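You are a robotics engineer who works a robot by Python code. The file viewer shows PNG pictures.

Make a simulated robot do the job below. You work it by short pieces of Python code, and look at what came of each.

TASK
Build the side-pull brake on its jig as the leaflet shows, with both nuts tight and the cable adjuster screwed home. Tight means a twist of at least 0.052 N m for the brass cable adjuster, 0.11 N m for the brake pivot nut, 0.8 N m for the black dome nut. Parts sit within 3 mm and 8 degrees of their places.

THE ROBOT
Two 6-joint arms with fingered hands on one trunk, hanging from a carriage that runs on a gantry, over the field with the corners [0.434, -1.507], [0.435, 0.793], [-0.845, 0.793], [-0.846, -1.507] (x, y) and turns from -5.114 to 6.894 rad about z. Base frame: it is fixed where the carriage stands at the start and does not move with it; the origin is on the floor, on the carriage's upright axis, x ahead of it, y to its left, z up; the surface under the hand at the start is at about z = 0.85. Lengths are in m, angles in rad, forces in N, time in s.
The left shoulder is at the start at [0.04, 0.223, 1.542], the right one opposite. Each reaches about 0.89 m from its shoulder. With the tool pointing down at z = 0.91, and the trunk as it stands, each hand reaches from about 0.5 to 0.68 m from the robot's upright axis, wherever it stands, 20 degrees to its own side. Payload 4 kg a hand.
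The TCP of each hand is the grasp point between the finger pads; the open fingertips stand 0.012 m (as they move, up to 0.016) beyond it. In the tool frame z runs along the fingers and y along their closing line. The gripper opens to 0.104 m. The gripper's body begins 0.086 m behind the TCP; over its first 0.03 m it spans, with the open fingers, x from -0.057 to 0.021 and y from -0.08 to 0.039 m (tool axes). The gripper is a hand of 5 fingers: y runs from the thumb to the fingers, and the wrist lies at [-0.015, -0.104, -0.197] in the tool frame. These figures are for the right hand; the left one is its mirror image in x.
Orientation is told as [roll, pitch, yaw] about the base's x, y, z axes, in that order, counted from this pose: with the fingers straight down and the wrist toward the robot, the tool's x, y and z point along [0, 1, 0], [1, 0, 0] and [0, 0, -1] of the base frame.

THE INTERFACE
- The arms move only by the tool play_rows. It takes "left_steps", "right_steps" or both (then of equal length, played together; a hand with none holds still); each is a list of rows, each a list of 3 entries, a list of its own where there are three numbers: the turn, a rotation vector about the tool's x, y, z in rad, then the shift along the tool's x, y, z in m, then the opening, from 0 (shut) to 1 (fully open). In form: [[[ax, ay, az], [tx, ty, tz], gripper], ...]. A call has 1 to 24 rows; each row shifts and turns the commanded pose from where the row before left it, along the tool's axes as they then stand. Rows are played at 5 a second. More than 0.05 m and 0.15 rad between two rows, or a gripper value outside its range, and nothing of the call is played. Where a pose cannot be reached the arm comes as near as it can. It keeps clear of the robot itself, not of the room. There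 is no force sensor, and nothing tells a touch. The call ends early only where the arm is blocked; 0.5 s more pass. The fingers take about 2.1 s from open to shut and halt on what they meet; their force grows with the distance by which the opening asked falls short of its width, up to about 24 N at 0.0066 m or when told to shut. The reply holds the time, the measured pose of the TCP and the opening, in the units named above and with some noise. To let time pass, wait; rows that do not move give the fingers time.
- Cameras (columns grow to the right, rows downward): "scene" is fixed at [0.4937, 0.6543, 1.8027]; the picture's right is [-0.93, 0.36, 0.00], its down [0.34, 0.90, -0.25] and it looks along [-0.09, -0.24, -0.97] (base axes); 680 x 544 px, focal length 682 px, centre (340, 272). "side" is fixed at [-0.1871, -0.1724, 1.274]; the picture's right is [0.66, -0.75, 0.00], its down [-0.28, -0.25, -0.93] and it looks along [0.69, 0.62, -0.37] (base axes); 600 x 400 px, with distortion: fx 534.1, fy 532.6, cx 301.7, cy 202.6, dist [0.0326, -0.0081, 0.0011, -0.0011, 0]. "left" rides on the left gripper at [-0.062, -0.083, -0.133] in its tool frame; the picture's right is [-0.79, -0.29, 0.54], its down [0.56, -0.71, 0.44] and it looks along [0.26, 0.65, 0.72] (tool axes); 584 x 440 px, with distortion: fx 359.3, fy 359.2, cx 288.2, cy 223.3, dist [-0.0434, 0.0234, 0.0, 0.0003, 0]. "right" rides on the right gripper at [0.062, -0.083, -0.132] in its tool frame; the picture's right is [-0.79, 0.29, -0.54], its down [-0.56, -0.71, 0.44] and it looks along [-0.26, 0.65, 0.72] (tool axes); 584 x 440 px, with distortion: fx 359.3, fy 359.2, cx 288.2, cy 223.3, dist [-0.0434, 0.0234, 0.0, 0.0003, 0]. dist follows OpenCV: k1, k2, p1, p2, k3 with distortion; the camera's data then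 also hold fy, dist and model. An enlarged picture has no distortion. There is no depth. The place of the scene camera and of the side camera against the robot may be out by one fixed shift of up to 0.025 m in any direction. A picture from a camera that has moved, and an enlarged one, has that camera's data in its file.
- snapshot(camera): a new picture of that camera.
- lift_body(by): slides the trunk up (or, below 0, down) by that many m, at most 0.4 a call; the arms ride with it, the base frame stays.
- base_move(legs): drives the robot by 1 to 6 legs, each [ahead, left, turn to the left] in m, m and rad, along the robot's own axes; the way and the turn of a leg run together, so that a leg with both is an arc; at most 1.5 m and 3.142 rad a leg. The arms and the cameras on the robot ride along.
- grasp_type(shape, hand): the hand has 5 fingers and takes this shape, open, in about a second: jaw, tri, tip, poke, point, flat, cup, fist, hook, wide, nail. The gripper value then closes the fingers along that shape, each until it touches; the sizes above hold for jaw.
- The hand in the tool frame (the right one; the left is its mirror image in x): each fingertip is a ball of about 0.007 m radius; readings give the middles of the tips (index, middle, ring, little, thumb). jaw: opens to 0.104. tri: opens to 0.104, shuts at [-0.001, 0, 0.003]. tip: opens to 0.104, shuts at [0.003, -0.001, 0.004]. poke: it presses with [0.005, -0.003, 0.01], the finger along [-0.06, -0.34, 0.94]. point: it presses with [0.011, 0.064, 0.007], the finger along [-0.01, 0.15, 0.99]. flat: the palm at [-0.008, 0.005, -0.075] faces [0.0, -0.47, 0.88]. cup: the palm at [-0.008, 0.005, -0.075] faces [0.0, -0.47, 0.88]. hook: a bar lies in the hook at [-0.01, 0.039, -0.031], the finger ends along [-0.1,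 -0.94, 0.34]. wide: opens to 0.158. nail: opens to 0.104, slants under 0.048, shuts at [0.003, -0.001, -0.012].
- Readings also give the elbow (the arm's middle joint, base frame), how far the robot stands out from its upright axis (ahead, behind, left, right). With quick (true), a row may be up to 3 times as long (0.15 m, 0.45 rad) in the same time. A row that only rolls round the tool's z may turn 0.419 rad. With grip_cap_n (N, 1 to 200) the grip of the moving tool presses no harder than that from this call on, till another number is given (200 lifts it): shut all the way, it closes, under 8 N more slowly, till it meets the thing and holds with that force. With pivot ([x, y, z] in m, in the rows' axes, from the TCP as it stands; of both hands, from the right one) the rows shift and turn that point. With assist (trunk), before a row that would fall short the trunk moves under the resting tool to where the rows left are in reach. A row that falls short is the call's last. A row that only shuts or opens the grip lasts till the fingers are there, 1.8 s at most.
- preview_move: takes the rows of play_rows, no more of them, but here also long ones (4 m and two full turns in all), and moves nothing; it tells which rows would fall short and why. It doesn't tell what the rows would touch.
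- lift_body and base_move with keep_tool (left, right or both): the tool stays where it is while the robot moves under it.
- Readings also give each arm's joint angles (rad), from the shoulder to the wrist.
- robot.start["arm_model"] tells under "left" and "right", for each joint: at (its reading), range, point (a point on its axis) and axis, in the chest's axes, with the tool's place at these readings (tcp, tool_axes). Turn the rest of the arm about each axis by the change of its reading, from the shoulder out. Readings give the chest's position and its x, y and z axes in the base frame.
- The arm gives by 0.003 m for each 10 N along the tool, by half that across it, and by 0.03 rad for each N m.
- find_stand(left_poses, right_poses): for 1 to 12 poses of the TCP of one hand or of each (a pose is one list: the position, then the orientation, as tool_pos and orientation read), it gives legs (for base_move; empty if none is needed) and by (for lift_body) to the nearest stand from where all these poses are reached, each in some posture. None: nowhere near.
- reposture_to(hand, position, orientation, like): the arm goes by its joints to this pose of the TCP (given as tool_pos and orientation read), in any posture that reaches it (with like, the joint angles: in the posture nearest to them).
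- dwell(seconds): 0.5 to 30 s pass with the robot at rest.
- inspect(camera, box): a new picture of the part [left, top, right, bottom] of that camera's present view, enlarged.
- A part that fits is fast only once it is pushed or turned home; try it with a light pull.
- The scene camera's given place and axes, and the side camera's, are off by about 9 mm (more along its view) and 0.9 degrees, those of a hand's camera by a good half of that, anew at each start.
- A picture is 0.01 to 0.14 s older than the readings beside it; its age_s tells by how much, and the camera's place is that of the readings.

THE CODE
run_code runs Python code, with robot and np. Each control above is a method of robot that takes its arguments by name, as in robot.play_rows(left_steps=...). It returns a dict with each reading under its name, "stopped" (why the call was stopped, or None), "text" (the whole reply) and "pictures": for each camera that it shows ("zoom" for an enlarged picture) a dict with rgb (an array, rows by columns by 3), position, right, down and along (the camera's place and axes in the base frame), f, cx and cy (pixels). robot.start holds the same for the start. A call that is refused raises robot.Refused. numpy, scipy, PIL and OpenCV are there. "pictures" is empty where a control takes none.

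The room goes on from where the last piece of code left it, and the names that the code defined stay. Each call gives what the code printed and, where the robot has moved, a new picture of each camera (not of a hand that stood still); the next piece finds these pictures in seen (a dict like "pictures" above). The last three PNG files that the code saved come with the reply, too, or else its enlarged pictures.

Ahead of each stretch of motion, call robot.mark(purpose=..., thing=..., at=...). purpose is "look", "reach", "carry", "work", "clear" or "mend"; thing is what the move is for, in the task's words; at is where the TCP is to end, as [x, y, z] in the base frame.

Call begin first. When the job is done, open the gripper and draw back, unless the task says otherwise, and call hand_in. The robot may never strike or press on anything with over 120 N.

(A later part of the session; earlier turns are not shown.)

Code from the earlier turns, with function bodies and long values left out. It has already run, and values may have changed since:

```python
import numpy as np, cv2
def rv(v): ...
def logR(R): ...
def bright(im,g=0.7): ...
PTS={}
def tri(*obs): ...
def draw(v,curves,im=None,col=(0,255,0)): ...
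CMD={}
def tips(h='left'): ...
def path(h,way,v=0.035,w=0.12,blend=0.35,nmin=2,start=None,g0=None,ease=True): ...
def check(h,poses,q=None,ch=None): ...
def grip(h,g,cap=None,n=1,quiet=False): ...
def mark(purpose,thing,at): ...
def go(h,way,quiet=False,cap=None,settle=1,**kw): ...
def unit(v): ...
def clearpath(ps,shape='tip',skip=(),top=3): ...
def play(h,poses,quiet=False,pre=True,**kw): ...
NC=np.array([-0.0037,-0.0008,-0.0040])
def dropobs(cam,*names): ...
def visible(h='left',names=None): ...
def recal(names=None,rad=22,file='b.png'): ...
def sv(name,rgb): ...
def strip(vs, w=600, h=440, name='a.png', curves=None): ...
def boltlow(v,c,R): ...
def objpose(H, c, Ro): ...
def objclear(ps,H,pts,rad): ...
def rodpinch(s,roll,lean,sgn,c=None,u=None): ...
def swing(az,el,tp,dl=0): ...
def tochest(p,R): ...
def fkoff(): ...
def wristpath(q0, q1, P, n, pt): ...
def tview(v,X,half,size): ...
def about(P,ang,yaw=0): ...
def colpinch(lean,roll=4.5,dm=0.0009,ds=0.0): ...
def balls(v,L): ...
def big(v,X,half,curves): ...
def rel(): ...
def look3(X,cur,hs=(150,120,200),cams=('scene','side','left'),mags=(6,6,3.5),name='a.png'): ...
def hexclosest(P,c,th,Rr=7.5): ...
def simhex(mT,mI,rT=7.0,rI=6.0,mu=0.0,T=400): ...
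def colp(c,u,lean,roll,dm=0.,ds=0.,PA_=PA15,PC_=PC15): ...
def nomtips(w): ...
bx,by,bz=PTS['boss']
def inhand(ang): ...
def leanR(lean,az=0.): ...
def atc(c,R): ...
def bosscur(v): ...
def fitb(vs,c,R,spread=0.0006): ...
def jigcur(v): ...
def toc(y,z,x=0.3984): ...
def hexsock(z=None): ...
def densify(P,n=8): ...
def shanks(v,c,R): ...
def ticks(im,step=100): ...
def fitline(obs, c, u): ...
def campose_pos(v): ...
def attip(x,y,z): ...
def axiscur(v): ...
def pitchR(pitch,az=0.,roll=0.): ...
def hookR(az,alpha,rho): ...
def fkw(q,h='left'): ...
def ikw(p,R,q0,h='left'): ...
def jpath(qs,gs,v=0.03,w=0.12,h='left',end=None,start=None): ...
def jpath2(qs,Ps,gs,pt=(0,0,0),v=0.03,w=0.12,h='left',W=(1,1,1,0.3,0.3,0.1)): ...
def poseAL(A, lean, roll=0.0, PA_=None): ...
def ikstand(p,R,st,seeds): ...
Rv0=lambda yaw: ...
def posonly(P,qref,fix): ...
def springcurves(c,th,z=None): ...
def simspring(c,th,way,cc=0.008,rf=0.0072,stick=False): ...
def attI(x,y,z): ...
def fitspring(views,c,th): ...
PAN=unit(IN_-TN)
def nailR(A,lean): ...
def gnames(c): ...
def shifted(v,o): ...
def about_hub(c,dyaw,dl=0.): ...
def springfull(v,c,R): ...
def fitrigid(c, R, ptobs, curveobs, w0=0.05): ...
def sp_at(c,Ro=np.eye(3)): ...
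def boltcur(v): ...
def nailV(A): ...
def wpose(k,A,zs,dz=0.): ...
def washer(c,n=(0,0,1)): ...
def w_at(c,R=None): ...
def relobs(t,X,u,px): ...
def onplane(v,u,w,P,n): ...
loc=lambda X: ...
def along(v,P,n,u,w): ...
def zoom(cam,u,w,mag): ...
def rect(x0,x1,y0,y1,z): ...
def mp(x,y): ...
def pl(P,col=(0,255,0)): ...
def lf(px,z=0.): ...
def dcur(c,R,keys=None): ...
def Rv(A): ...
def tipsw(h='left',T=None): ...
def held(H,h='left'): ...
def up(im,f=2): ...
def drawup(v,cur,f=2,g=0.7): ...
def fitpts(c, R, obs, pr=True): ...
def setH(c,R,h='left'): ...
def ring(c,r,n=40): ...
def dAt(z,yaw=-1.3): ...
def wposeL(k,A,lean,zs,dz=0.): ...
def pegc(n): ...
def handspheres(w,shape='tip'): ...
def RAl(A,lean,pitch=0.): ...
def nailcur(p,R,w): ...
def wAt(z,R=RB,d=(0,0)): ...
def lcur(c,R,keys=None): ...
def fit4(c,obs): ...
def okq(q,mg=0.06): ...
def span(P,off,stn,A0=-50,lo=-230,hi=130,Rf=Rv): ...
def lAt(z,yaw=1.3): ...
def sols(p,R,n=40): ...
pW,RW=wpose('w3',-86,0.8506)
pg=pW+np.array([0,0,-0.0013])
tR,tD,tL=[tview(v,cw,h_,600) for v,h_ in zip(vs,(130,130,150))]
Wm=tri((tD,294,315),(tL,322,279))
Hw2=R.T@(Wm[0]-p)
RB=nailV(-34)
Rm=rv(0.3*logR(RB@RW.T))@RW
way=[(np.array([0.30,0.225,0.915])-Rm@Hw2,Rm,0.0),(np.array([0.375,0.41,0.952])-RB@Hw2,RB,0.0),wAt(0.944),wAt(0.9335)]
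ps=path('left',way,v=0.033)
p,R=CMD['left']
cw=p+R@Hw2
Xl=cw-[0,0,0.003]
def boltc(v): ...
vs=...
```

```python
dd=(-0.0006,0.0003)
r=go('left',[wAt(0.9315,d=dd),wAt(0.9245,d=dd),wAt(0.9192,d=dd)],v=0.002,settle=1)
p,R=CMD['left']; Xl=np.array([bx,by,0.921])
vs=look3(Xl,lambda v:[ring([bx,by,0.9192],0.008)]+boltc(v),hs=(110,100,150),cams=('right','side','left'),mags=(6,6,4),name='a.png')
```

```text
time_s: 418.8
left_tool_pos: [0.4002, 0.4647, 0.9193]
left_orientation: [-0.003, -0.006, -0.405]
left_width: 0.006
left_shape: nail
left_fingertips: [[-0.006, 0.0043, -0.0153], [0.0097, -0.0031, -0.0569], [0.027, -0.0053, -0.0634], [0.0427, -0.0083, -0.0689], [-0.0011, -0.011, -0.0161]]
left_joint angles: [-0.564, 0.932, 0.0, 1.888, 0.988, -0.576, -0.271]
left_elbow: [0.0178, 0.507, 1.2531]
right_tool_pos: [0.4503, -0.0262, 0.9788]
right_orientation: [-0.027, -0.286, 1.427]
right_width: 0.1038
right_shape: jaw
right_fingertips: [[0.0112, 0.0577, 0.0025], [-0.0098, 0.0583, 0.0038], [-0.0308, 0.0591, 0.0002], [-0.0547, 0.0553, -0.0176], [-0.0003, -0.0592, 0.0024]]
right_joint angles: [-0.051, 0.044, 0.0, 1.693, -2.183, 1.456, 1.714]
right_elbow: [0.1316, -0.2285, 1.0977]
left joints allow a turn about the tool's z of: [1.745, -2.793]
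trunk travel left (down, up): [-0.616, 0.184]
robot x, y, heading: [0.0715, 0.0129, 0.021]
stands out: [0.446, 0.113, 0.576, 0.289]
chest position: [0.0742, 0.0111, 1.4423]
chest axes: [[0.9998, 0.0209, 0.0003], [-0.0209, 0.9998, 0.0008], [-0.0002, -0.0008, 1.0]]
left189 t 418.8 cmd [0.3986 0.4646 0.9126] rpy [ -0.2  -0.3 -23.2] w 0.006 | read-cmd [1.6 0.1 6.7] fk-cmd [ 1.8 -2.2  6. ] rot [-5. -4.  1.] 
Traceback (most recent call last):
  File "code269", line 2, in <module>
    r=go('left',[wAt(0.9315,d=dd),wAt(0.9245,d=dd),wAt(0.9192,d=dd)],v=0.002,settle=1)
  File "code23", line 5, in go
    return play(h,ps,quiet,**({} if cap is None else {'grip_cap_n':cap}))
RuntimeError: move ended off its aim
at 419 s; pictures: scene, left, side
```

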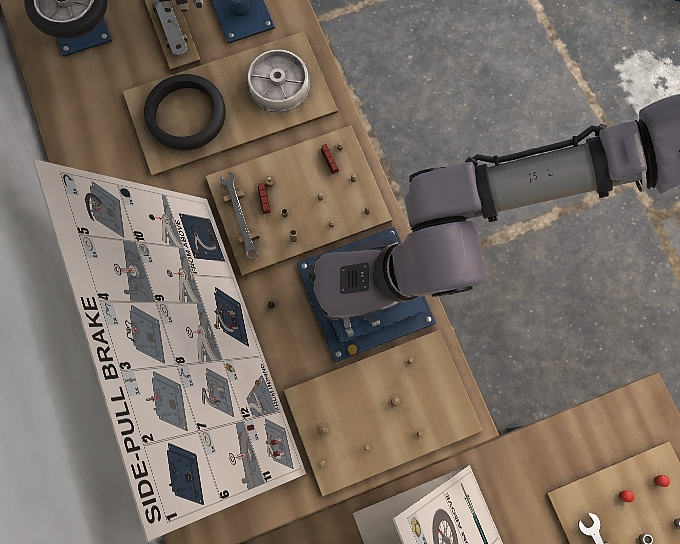

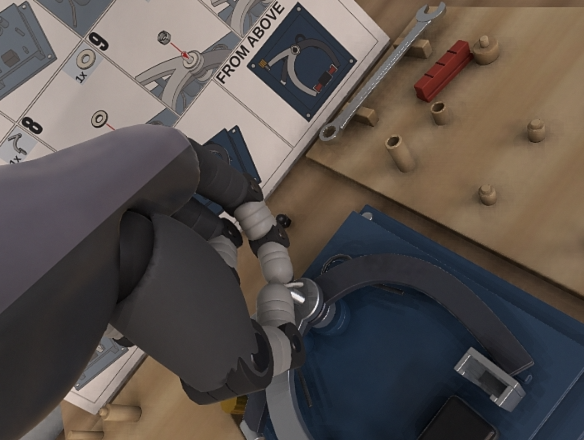

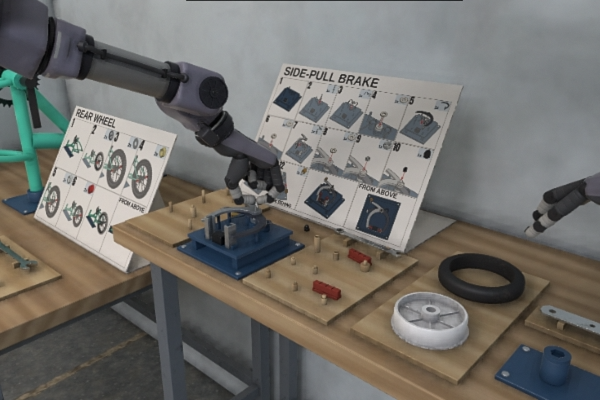

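```python
Xl=np.array([bx,by,0.926])
vs=look3(Xl,lambda v:[],hs=(90,90,130),cams=('right','side','left'),mags=(6,6,4),name='a.png')
```

```text
at 419 s; pictures: a.png
```

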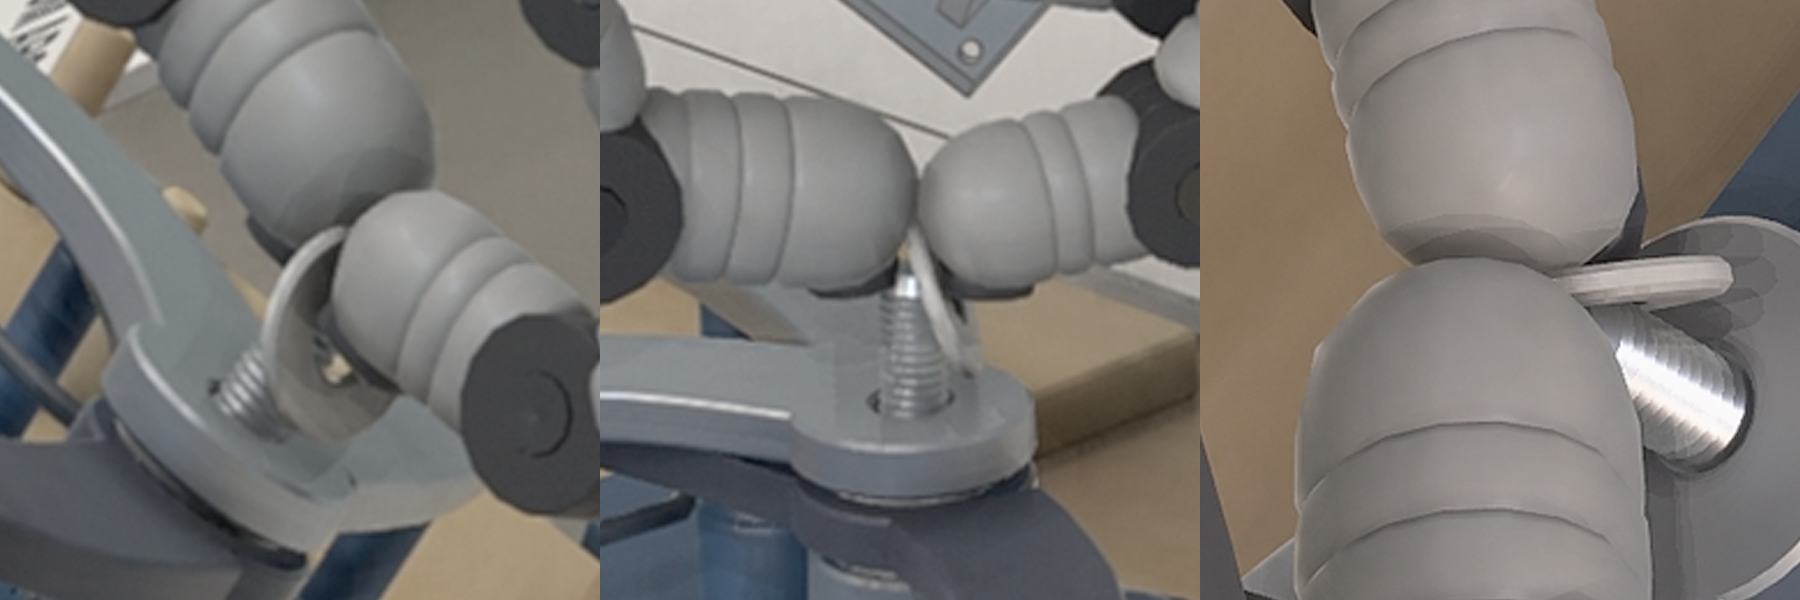

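```python
p0,R0_=CMD['left']
mark('mend','washer',p0+[0,0,0.008])
ps=path('left',[(p0+[0,0,0.008],R0_,0.0)],v=0.002); r=play('left',ps+[ps[-1]]*2)
print(tips('left'))
vs=look3(Xl,lambda v:[],hs=(90,90,130),cams=('right','side','left'),mags=(6,6,4),name='a.png')
```

```text
left190 t 420.7 cmd [0.3986 0.4646 0.9206] rpy [ -0.2   0.1 -23.1] w 0.0021 | read-cmd [0.5 1.6 0.2] fk-cmd [ 0.2 -1.1  0.9] rot [-3.  2.  2.] 
[[-0.0067  0.0035 -0.0132]
 [ 0.0097 -0.0031 -0.0569]
 [ 0.027  -0.0053 -0.0634]
 [ 0.0427 -0.0083 -0.0689]
 [-0.0009 -0.0089 -0.0138]]
at 421 s; pictures: scene, left, side, a.png
```

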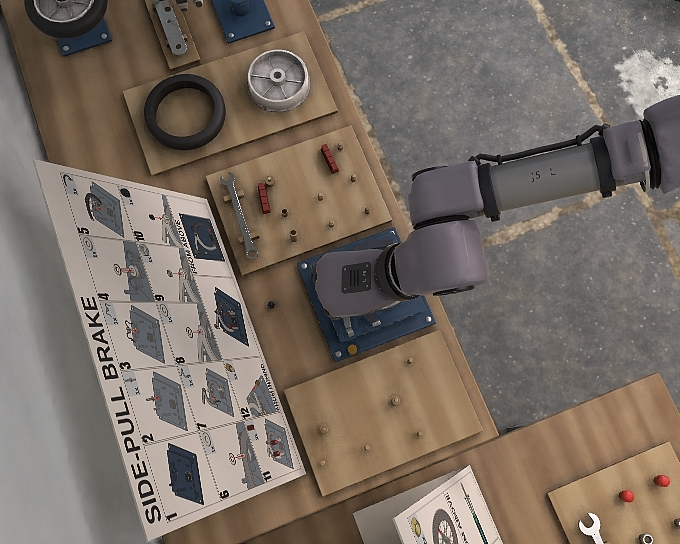

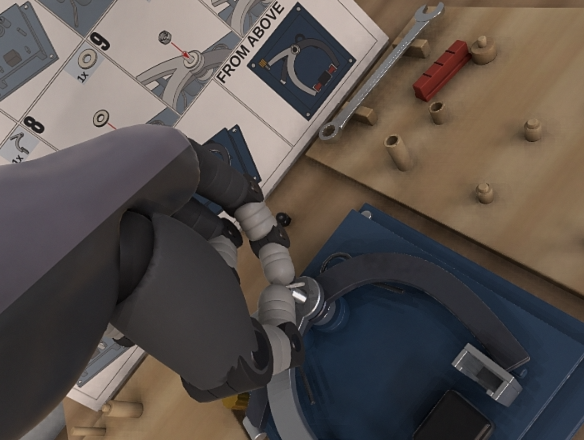

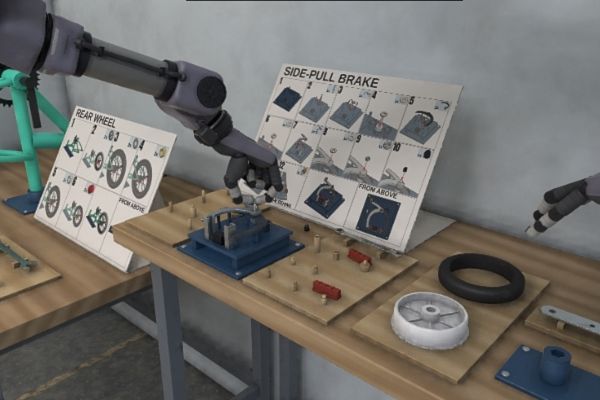

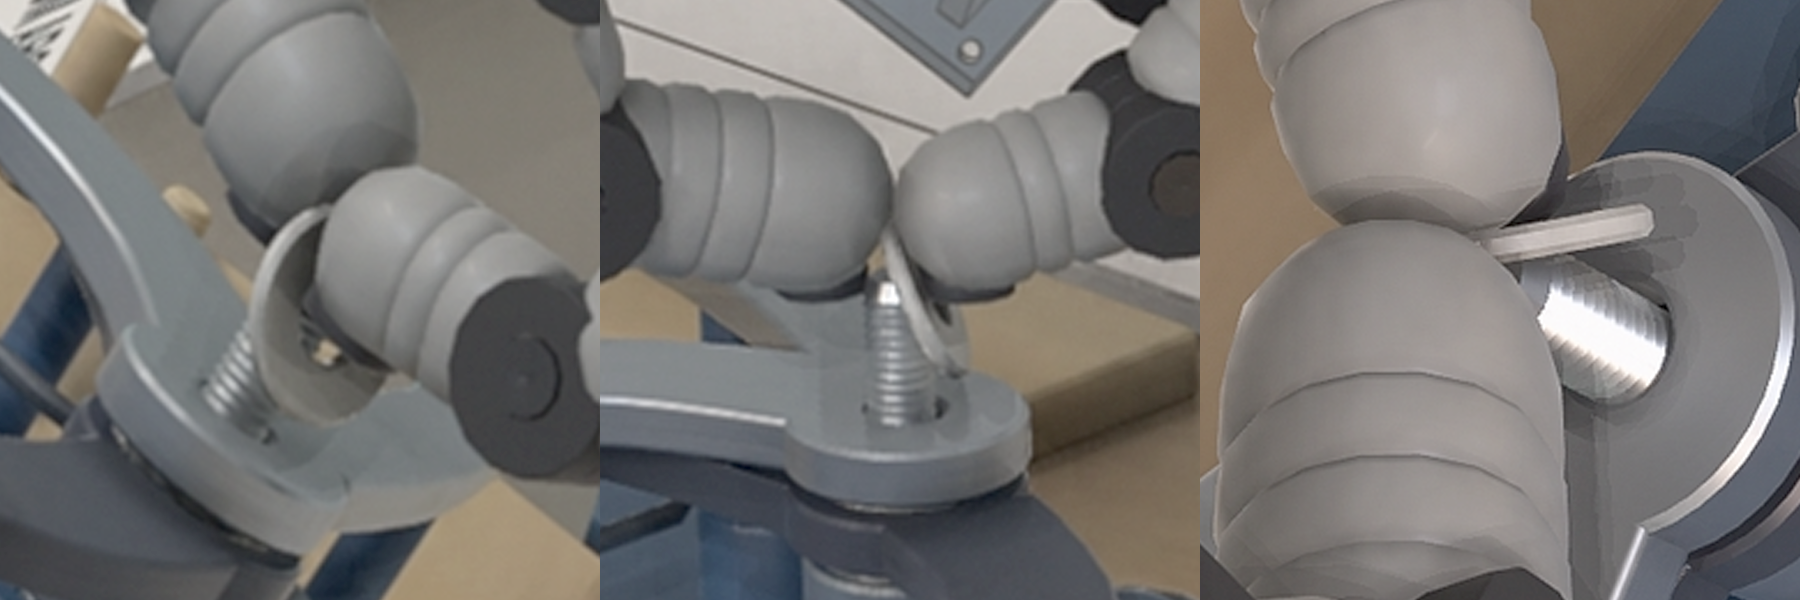

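```python
p0,R0_=CMD['left']; a_=R0_@unit(PAN*[1,1,0])
ps=path('left',[(p0+a_*0.001+[0,0,0.002],R0_,0.0),(p0+a_*0.0015+[0,0,0.006],R0_,0.0)],v=0.001); r=play('left',ps+[ps[-1]]*2)
print(tips('left'))
vs=look3(Xl,lambda v:[],hs=(90,90,130),cams=('right','side','left'),mags=(6,6,4),name='a.png')
```

```text
left191 t 423.0 cmd [0.3999 0.4638 0.9266] rpy [ -0.2   0.1 -23.1] w 0.0002 | read-cmd [-0.6 -0.8 -0.3] fk-cmd [-0.9 -1.1 -0.1] rot [-3.  2.  2.] 
[[-0.0059  0.0012 -0.0122]
 [ 0.0097 -0.0031 -0.0569]
 [ 0.027  -0.0053 -0.0634]
 [ 0.0427 -0.0083 -0.0689]
 [ 0.0001 -0.0065 -0.0134]]
at 423 s; pictures: scene, left, side, a.png
```

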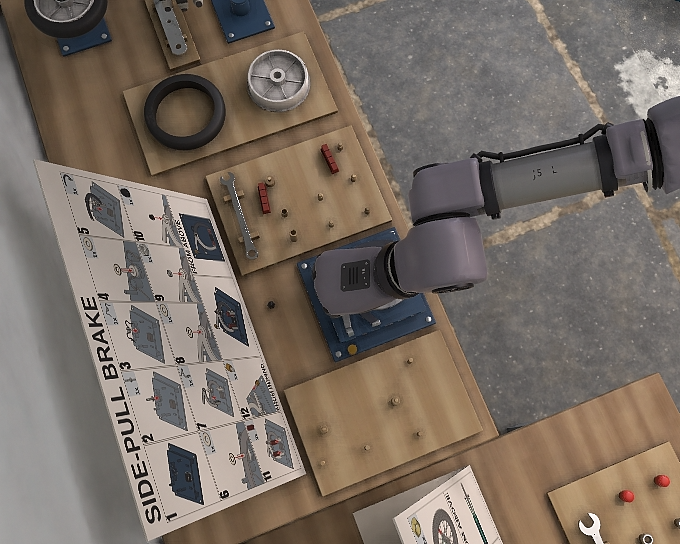

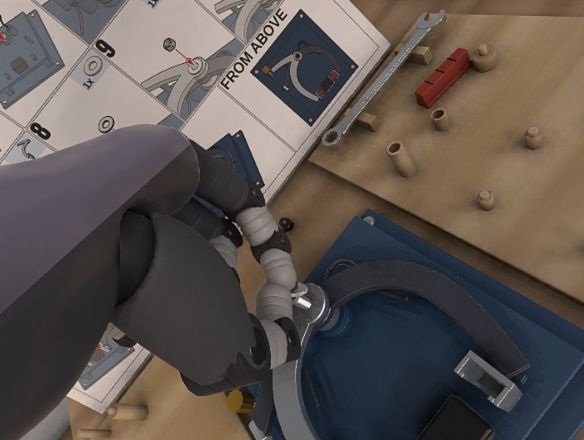

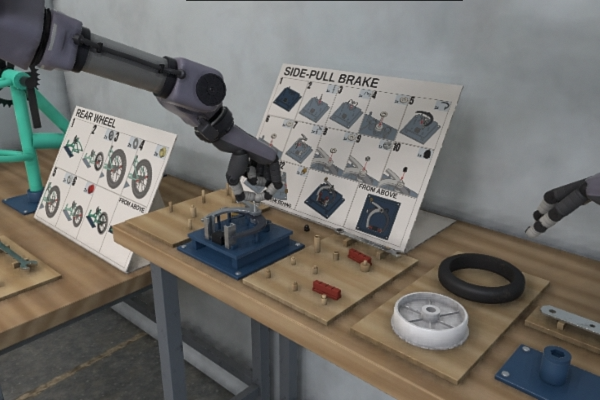

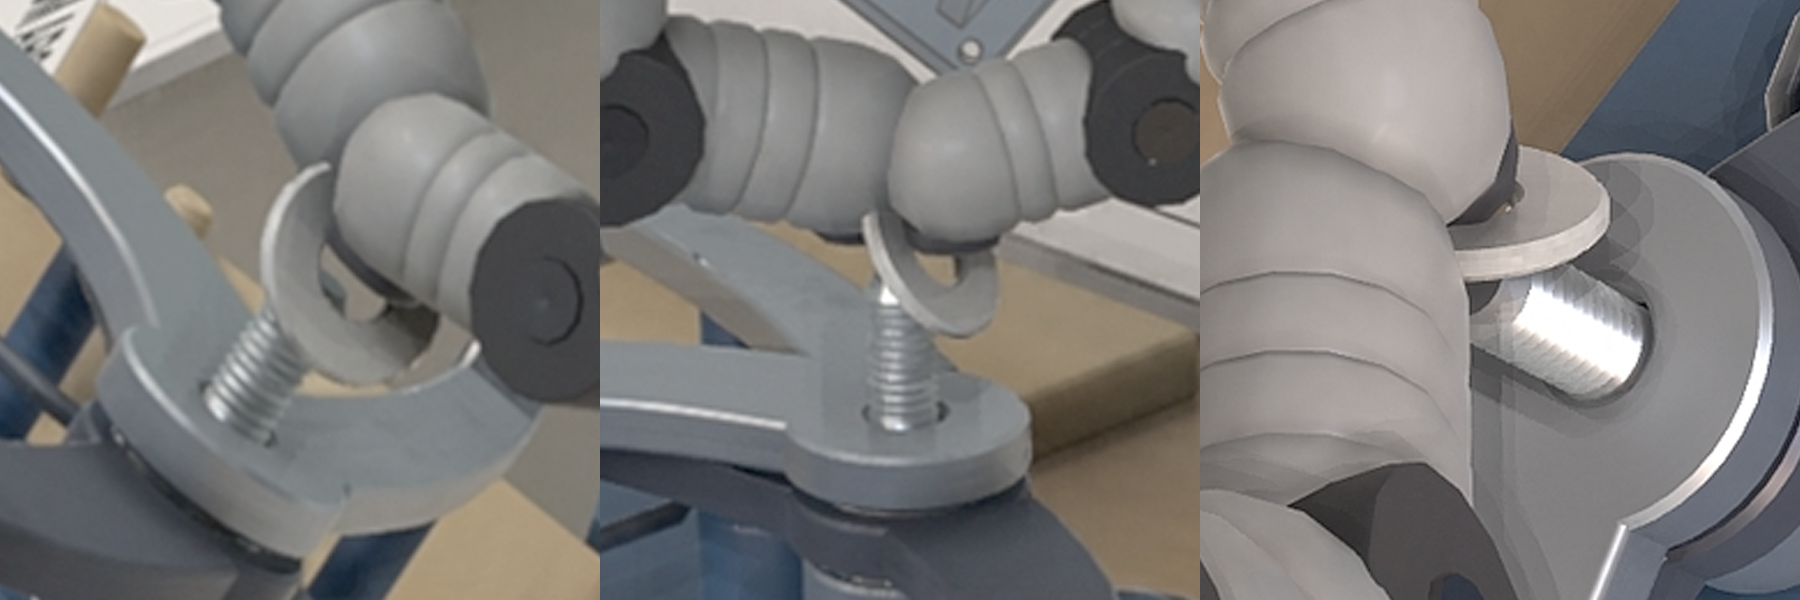

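```python
p0,R0_=CMD['left']
tR,tD,tL=[tview(v,Xl,h_,600) for v,h_ in zip(vs,(90,90,130))]
Wm=tri((tR,350,275),(tD,332,262)); print(Wm)
Hx=R0_.T@(Wm[0]-p0); print(Hx)
RW=nailV(-12); tgt=np.array([0.349,0.336,0.8585+0.0065+0.004])
mark('mend','washer',tgt-RW@Hx)
way=[(p0+[0.002,-0.002,0.014],R0_,0.0),(np.array([0.365,0.385,0.925])-nailV(-22)@Hx,nailV(-22),0.0),(tgt+[0,0,0.02]-RW@Hx,RW,0.0),(tgt-RW@Hx,RW,0.0)]
ps=path('left',way,v=0.016); print(len(ps),clearpath(ps[1:],'nail',top=4))
r=go('left',way,v=0.016,settle=1)
Xl=tgt
vs=look3(Xl,lambda v:[ring([0.349,0.336,0.8585],0.008)],hs=(110,110,150),cams=('right','side','left'),mags=(6,6,4),name='a.png')
```

```text
(array([0.3966, 0.4603, 0.93  ]), array([0.49, 0.49]))
[-0.0045 -0.0016 -0.0034]
14 [(7.6, 'thumb', 'peg0', 12), (9.0, 'index', 'peg2', 12), (10.8, 'thumb', 'trayA', 12), (10.9, 'index', 'trayA', 12)]
left192 t 426.3 cmd [0.3507 0.3405 0.8656] rpy [-0.2  0.  -1.2] w 0.0002 | read-cmd [-1.4 -0.7 -0.5] fk-cmd [-0.6 -1.3 -0.4] rot [-3.  0.  1.]
at 426 s; pictures: scene, left, side, a.png
```

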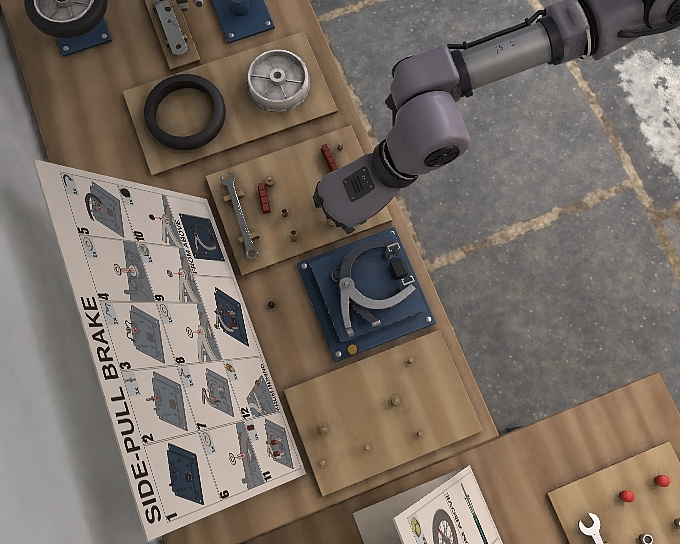

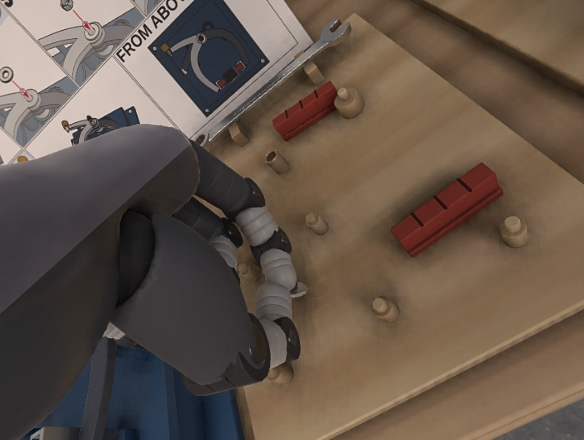

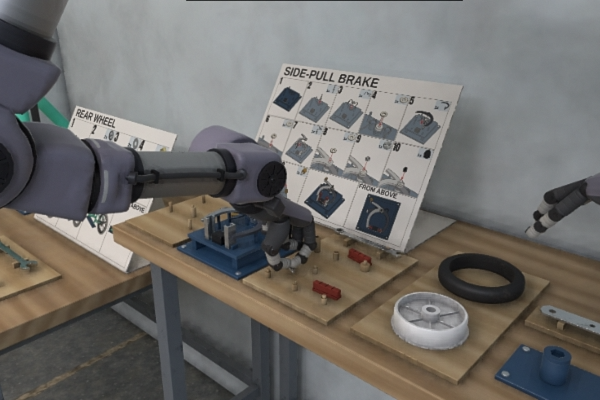

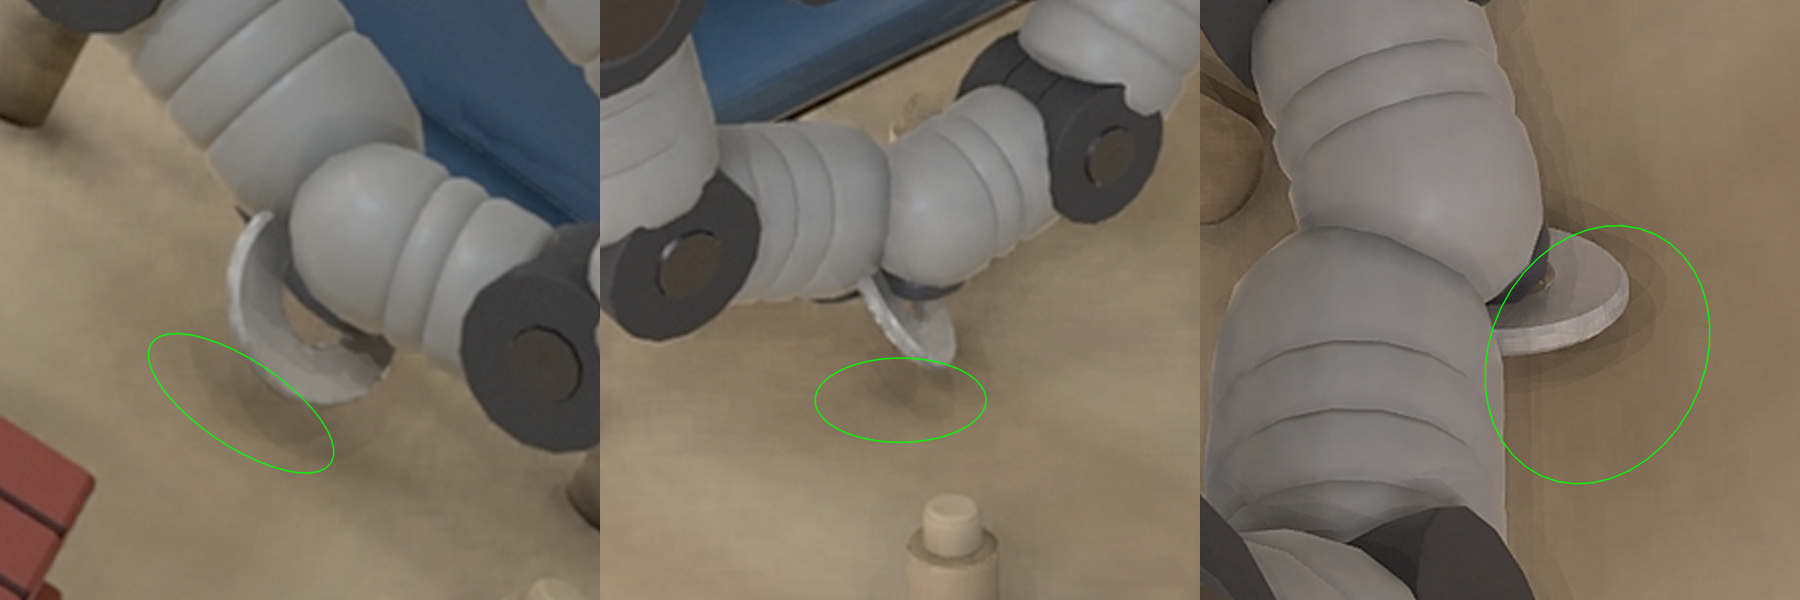

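```python
p0,R0_=CMD['left']
r=go('left',[(p0-[0,0,0.0028],R0_,0.0)],v=0.002,settle=1)
r=grip('left',0.26,cap=200,n=3)
p,R=CMD['left']; print(tips('left'))
Xl=np.array([0.348,0.336,0.864])
vs=look3(Xl,lambda v:nailcur(p,R,0.026),hs=(200,160,200),cams=('right','side','left'),mags=(6,6,3.5),name='a.png')
```

```text
left193 t 427.3 cmd [0.3507 0.3405 0.8628] rpy [-0.2  0.  -1.2] w 0.0002 | read-cmd [-0.6  1.1  0.4] fk-cmd [ 0.4 -0.9  0.3] rot [-3.  0.  1.] 
left194 t 429.3 cmd [0.3507 0.3405 0.8628] rpy [-0.2  0.  -1.2] w 0.0278 | read-cmd [-0.6  1.1  0.4] fk-cmd [ 0.4 -0.9  0.3] rot [-3.  0.  1.] 
[[-0.0073  0.0203 -0.0125]
 [ 0.0103 -0.0037 -0.0481]
 [ 0.0255 -0.0067 -0.0564]
 [ 0.0418 -0.01   -0.0629]
 [ 0.0001 -0.0219 -0.0132]]
at 429 s; pictures: scene, left, side, a.png
```

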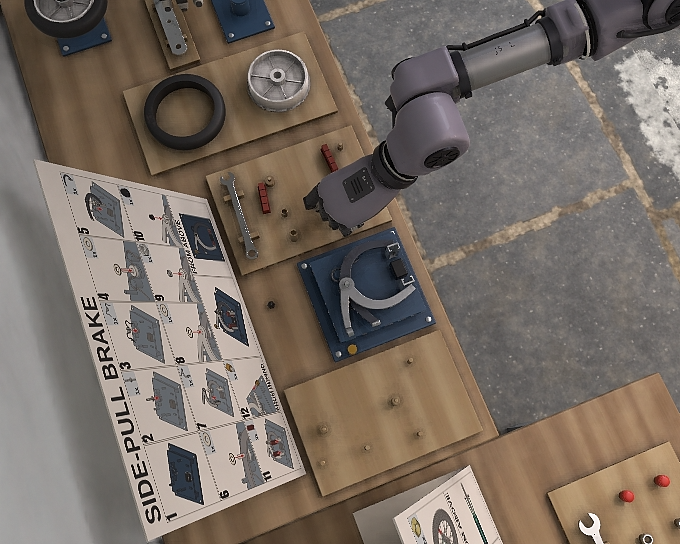

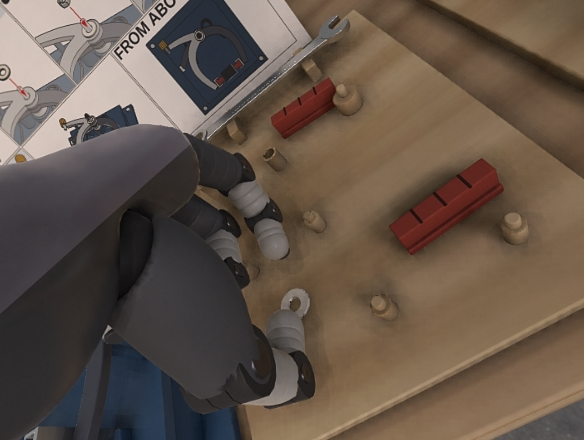

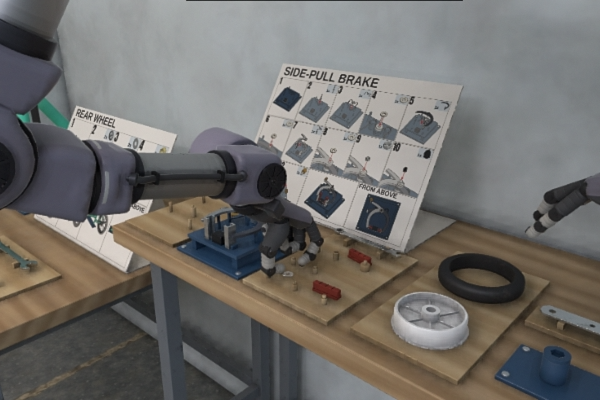

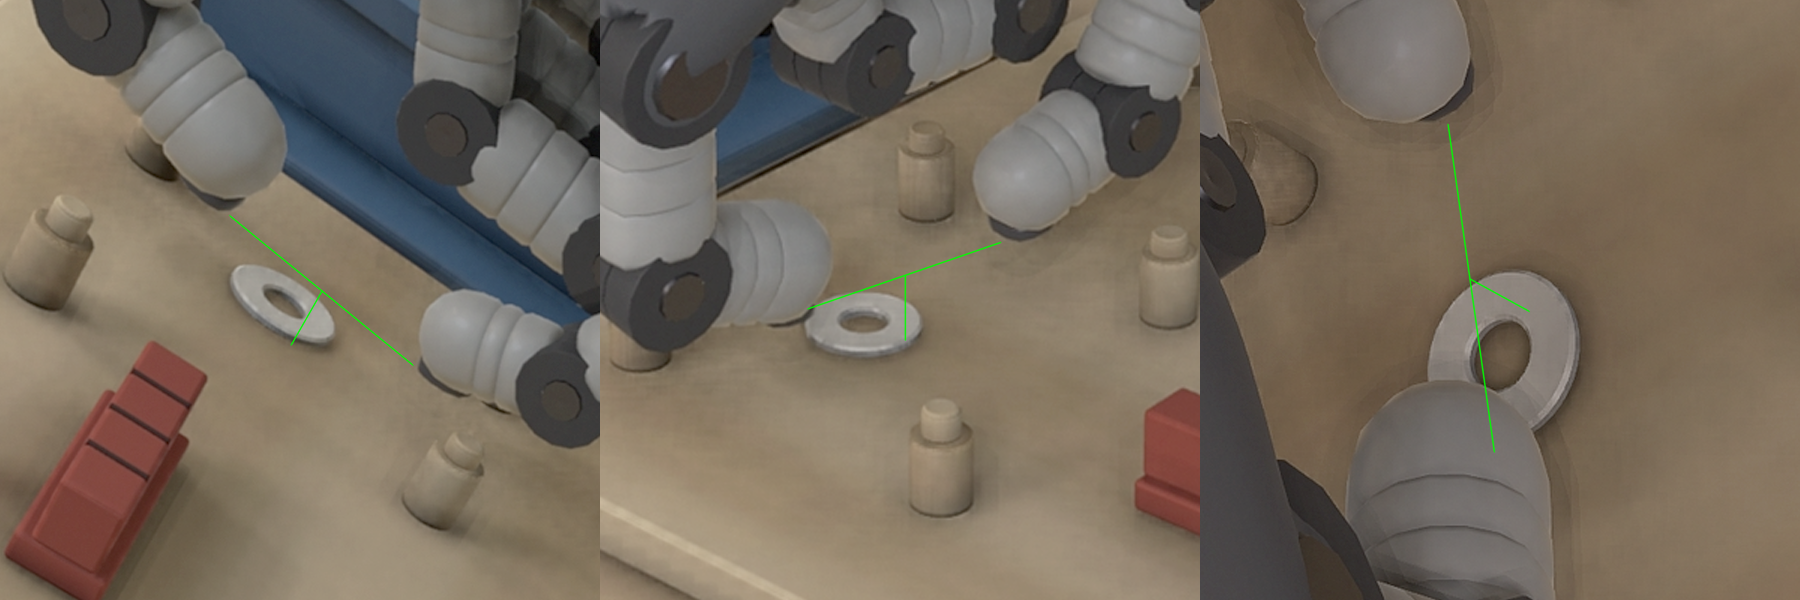

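```python
tR,tD,tL=[tview(v,Xl,h_,600) for v,h_ in zip(vs,(200,160,200))]
Nt=tri((tR,232,208),(tD,205,315)); Ni=tri((tR,425,372),(tD,405,236)); Wm=tri((tR,284,301),(tD,264,321))
print(Nt,Ni,Wm); Nc=(Nt[0]+Ni[0])/2; print((Nc-(p+R@NC))*1000)
c0=p+R@NC; Nc=0.5*(Nc+c0)
pg=p+np.array([Wm[0][0]-Nc[0],Wm[0][1]-Nc[1],0]); pg[2]=0.859-0.0018-(R@NC)[2]; print((pg-p)*1000)
r=go('left',[(pg+[0,0,0.005],R,0.26),(pg,R,0.26)],v=0.004,settle=1)
r=grip('left',0.0,cap=5)
mark('carry','washer',np.array([bx,by,0.918])-RB@Hw2)
r=go('left',[(pg+[0,0,0.02],R,0.0)],v=0.008,settle=1)
p,R=CMD['left']; cw=p+R@Hw2; print(tips('left'))
vs=look3(cw,lambda v:[ring(cw,0.008)],hs=(130,110,150),cams=('right','side','left'),mags=(6,6,4),name='a.png')
```

```text
(array([0.3338, 0.3403, 0.867 ]), array([0.91, 0.91])) (array([0.3675, 0.3344, 0.8666]), array([0.03, 0.03])) (array([0.3459, 0.3408, 0.86  ]), array([0.15, 0.15]))
[ 0.7704  0.5294 -0.0377]
[-4.2887  3.7131 -9.6206]
left195 t 430.9 cmd [0.3464 0.3442 0.8532] rpy [-0.2  0.  -1.2] w 0.0278 | read-cmd [-1.7  1.3  0.5] fk-cmd [-0.6 -1.5  0.9] rot [-3.  0.  1.] 
left196 t 432.6 cmd [0.3464 0.3442 0.8532] rpy [-0.2  0.  -1.2] w 0.007 | read-cmd [-1.6  1.   0.9] fk-cmd [-0.4 -1.7  1.5] rot [-3.  0.  1.] 
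left197 t 434.1 cmd [0.3464 0.3442 0.8732] rpy [-0.2  0.  -1.2] w 0.0065 | read-cmd [ 0.1 -0.1  0.4] fk-cmd [ 0.7 -1.5  1. ] rot [-3.  0.  1.] 
[[-0.0074  0.0082 -0.0104]
 [ 0.0093 -0.0032 -0.0574]
 [ 0.0265 -0.0053 -0.0643]
 [ 0.0437 -0.0081 -0.0692]
 [-0.001  -0.0144 -0.0119]]
at 434 s; pictures: scene, left, side, a.png
```

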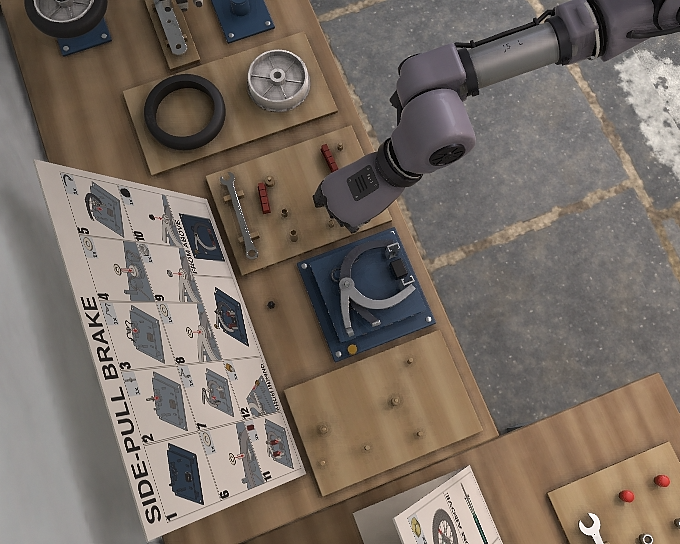

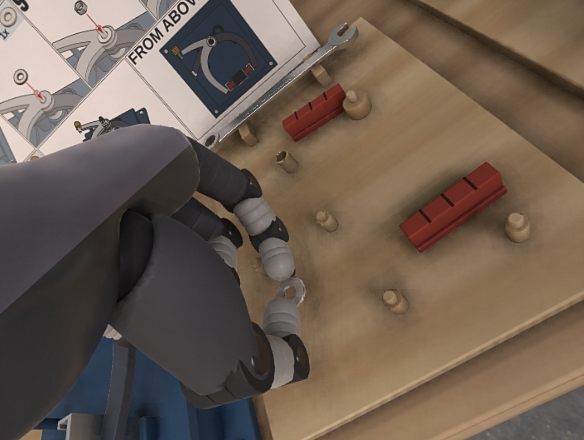

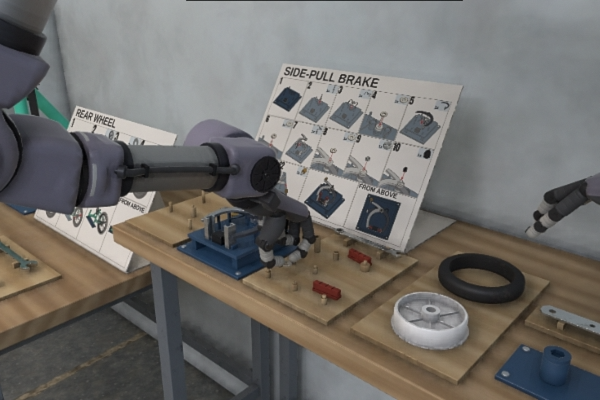

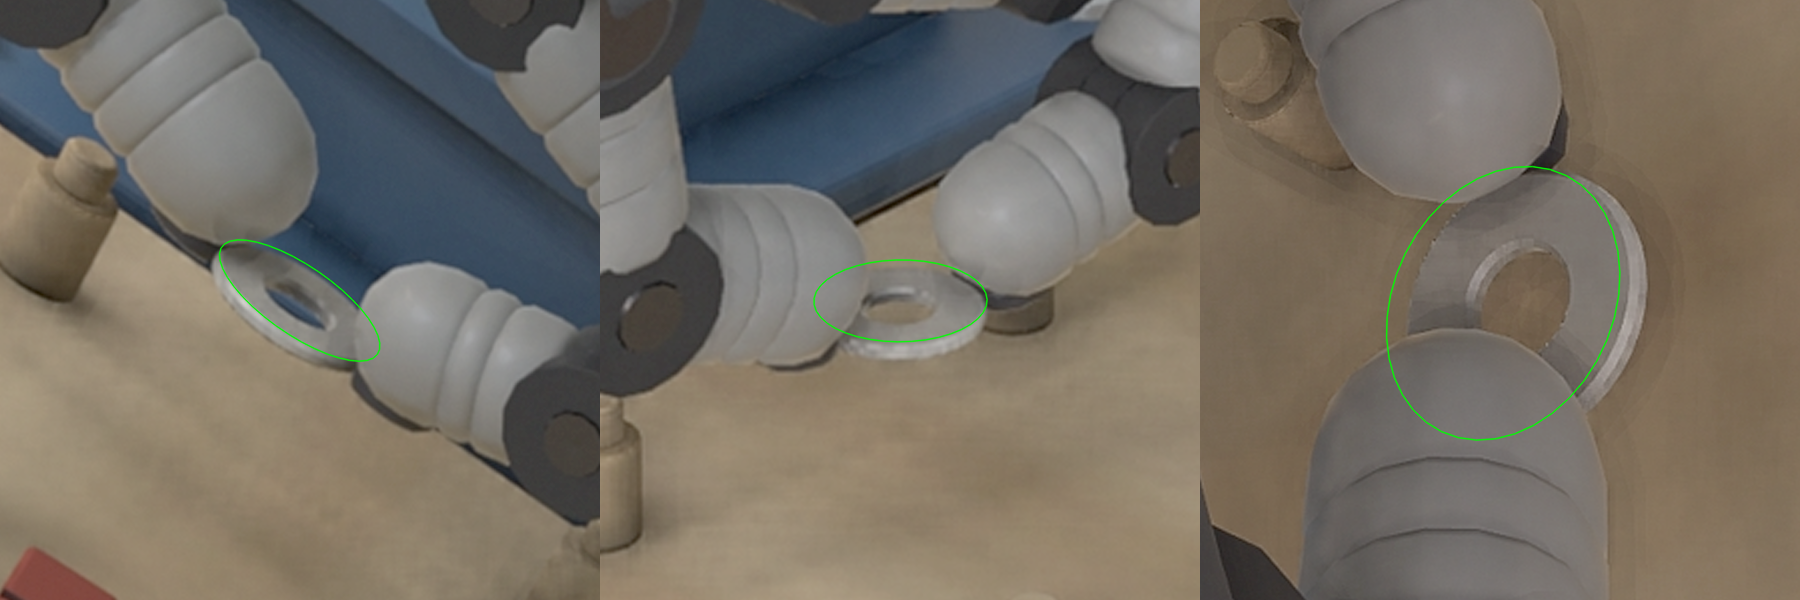

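```python
tR,tD,tL=[tview(v,cw,h_,600) for v,h_ in zip(vs,(130,110,150))]
Wm=tri((tR,300,305),(tD,299,305),(tL,318,303)); print(Wm,(Wm[0]-cw)*1000)
Hw2=R.T@(Wm[0]-p); print(Hw2)
Rm=rv(0.4*logR(RB@R.T))@R
way=[(np.array([0.354,0.35,0.925])-Rm@Hw2,Rm,0.0),(np.array([0.385,0.43,0.95])-RB@Hw2,RB,0.0),wAt(0.945),wAt(0.938)]
ps=path('left',way,v=0.025); ps+=path('left',[wAt(0.9322)],start=ps[-1][:2],g0=0.0,v=0.002)
print(len(ps),clearpath([(a,b,0.08) for a,b,c in ps],'nail',top=4))
r=play('left',ps+[ps[-1]]*2)
p,R=CMD['left']; cw=p+R@Hw2; Xl=cw-[0,0,0.003]
vs=look3(Xl,lambda v:[],hs=(65,62,110),cams=('right','side','left'),mags=(6,6,4),name='a.png')
```

```text
(array([0.3429, 0.3404, 0.8793]), array([0.4 , 0.28, 0.48])) [-0.1227 -0.3267 -0.4898]
[-0.0039 -0.0035 -0.0061]
15 [(4.4, 'thumb', 'bolt', 14), (7.2, 'index', 'bolt', 14), (13.6, 'thumb', 'lt0', 14), (13.9, 'thumb', 'lt1', 14)]
left198 t 437.5 cmd [0.3995 0.4646 0.9261] rpy [ -0.2   0.2 -23.4] w 0.0065 | read-cmd [-1.2  0.8 -1.2] fk-cmd [ 0.2 -0.5  0.6] rot [-2.  4. -3.]
at 438 s; pictures: scene, left, side, a.png
```

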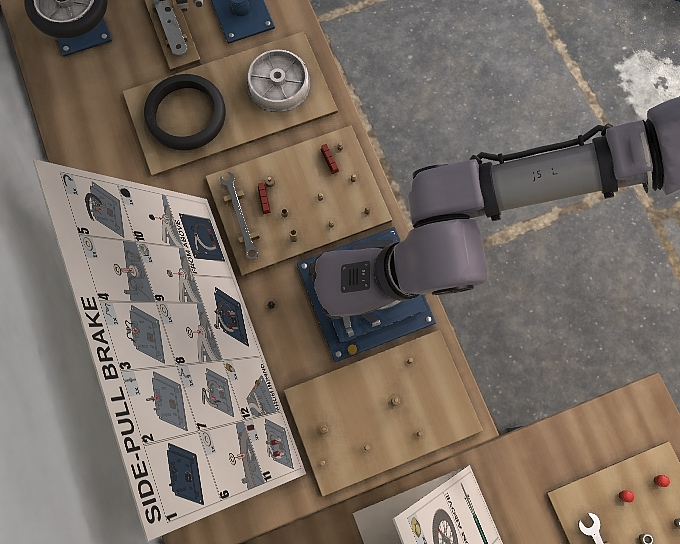

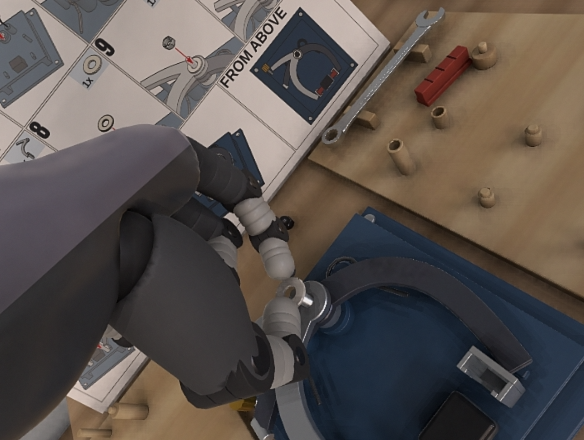

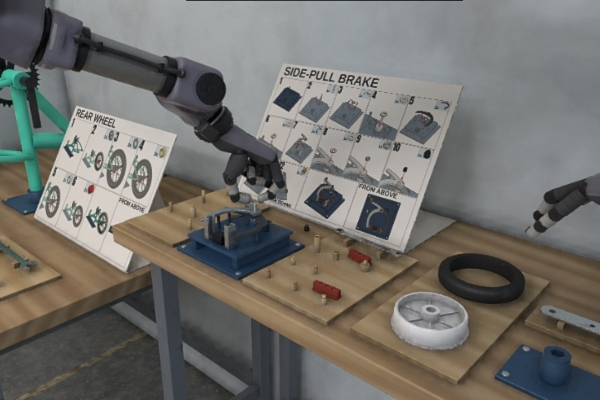

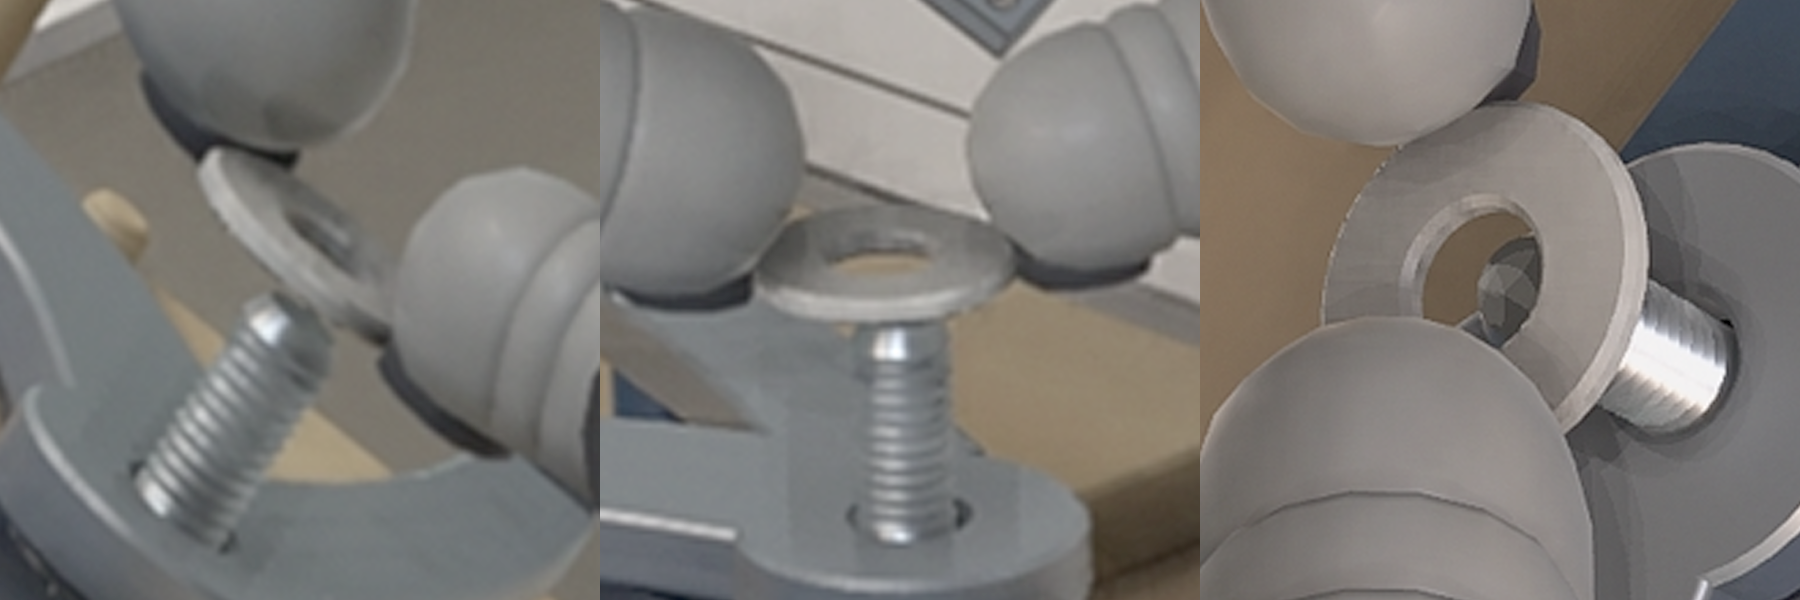

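```python
tR,tD,tL=[tview(v,Xl,h_,600) for v,h_ in zip(vs,(65,62,110))]
Bt=tri((tR,292,317),(tD,300,330)); Wm=tri((tR,316,231),(tD,283,250)); Wm2=tri((tD,283,250),(tL,275,283)); Wm3=tri((tR,316,231),(tL,275,283))
print(Bt,Wm,Wm2,Wm3); print((Wm[0]-Bt[0])*1000,(Bt[0]-[bx,by,0.928])*1000)
cur=lambda v:[ring(Wm[0],0.008),ring(Wm[0],0.0033),ring(Bt[0],0.0024),ring(Bt[0]-[0,0,0.0008],0.003),np.array([Bt[0]+[0,0,0.005],Bt[0]-[0,0,0.012]])]
sv('a.png',np.hstack([draw(t,cur(t),bright(t['rgb'])) for t in (tR,tD,tL)]))
```

```text
(array([0.3948, 0.4624, 0.9277]), array([0.42, 0.42])) (array([0.3935, 0.4623, 0.9327]), array([0.04, 0.04])) (array([0.3933, 0.462 , 0.9329]), array([0.14, 0.14])) (array([0.3935, 0.462 , 0.9329]), array([0.02, 0.02]))
[-1.2836 -0.0942  4.9931] [ 0.0141  0.0522 -0.2506]
at 438 s; pictures: a.png
```

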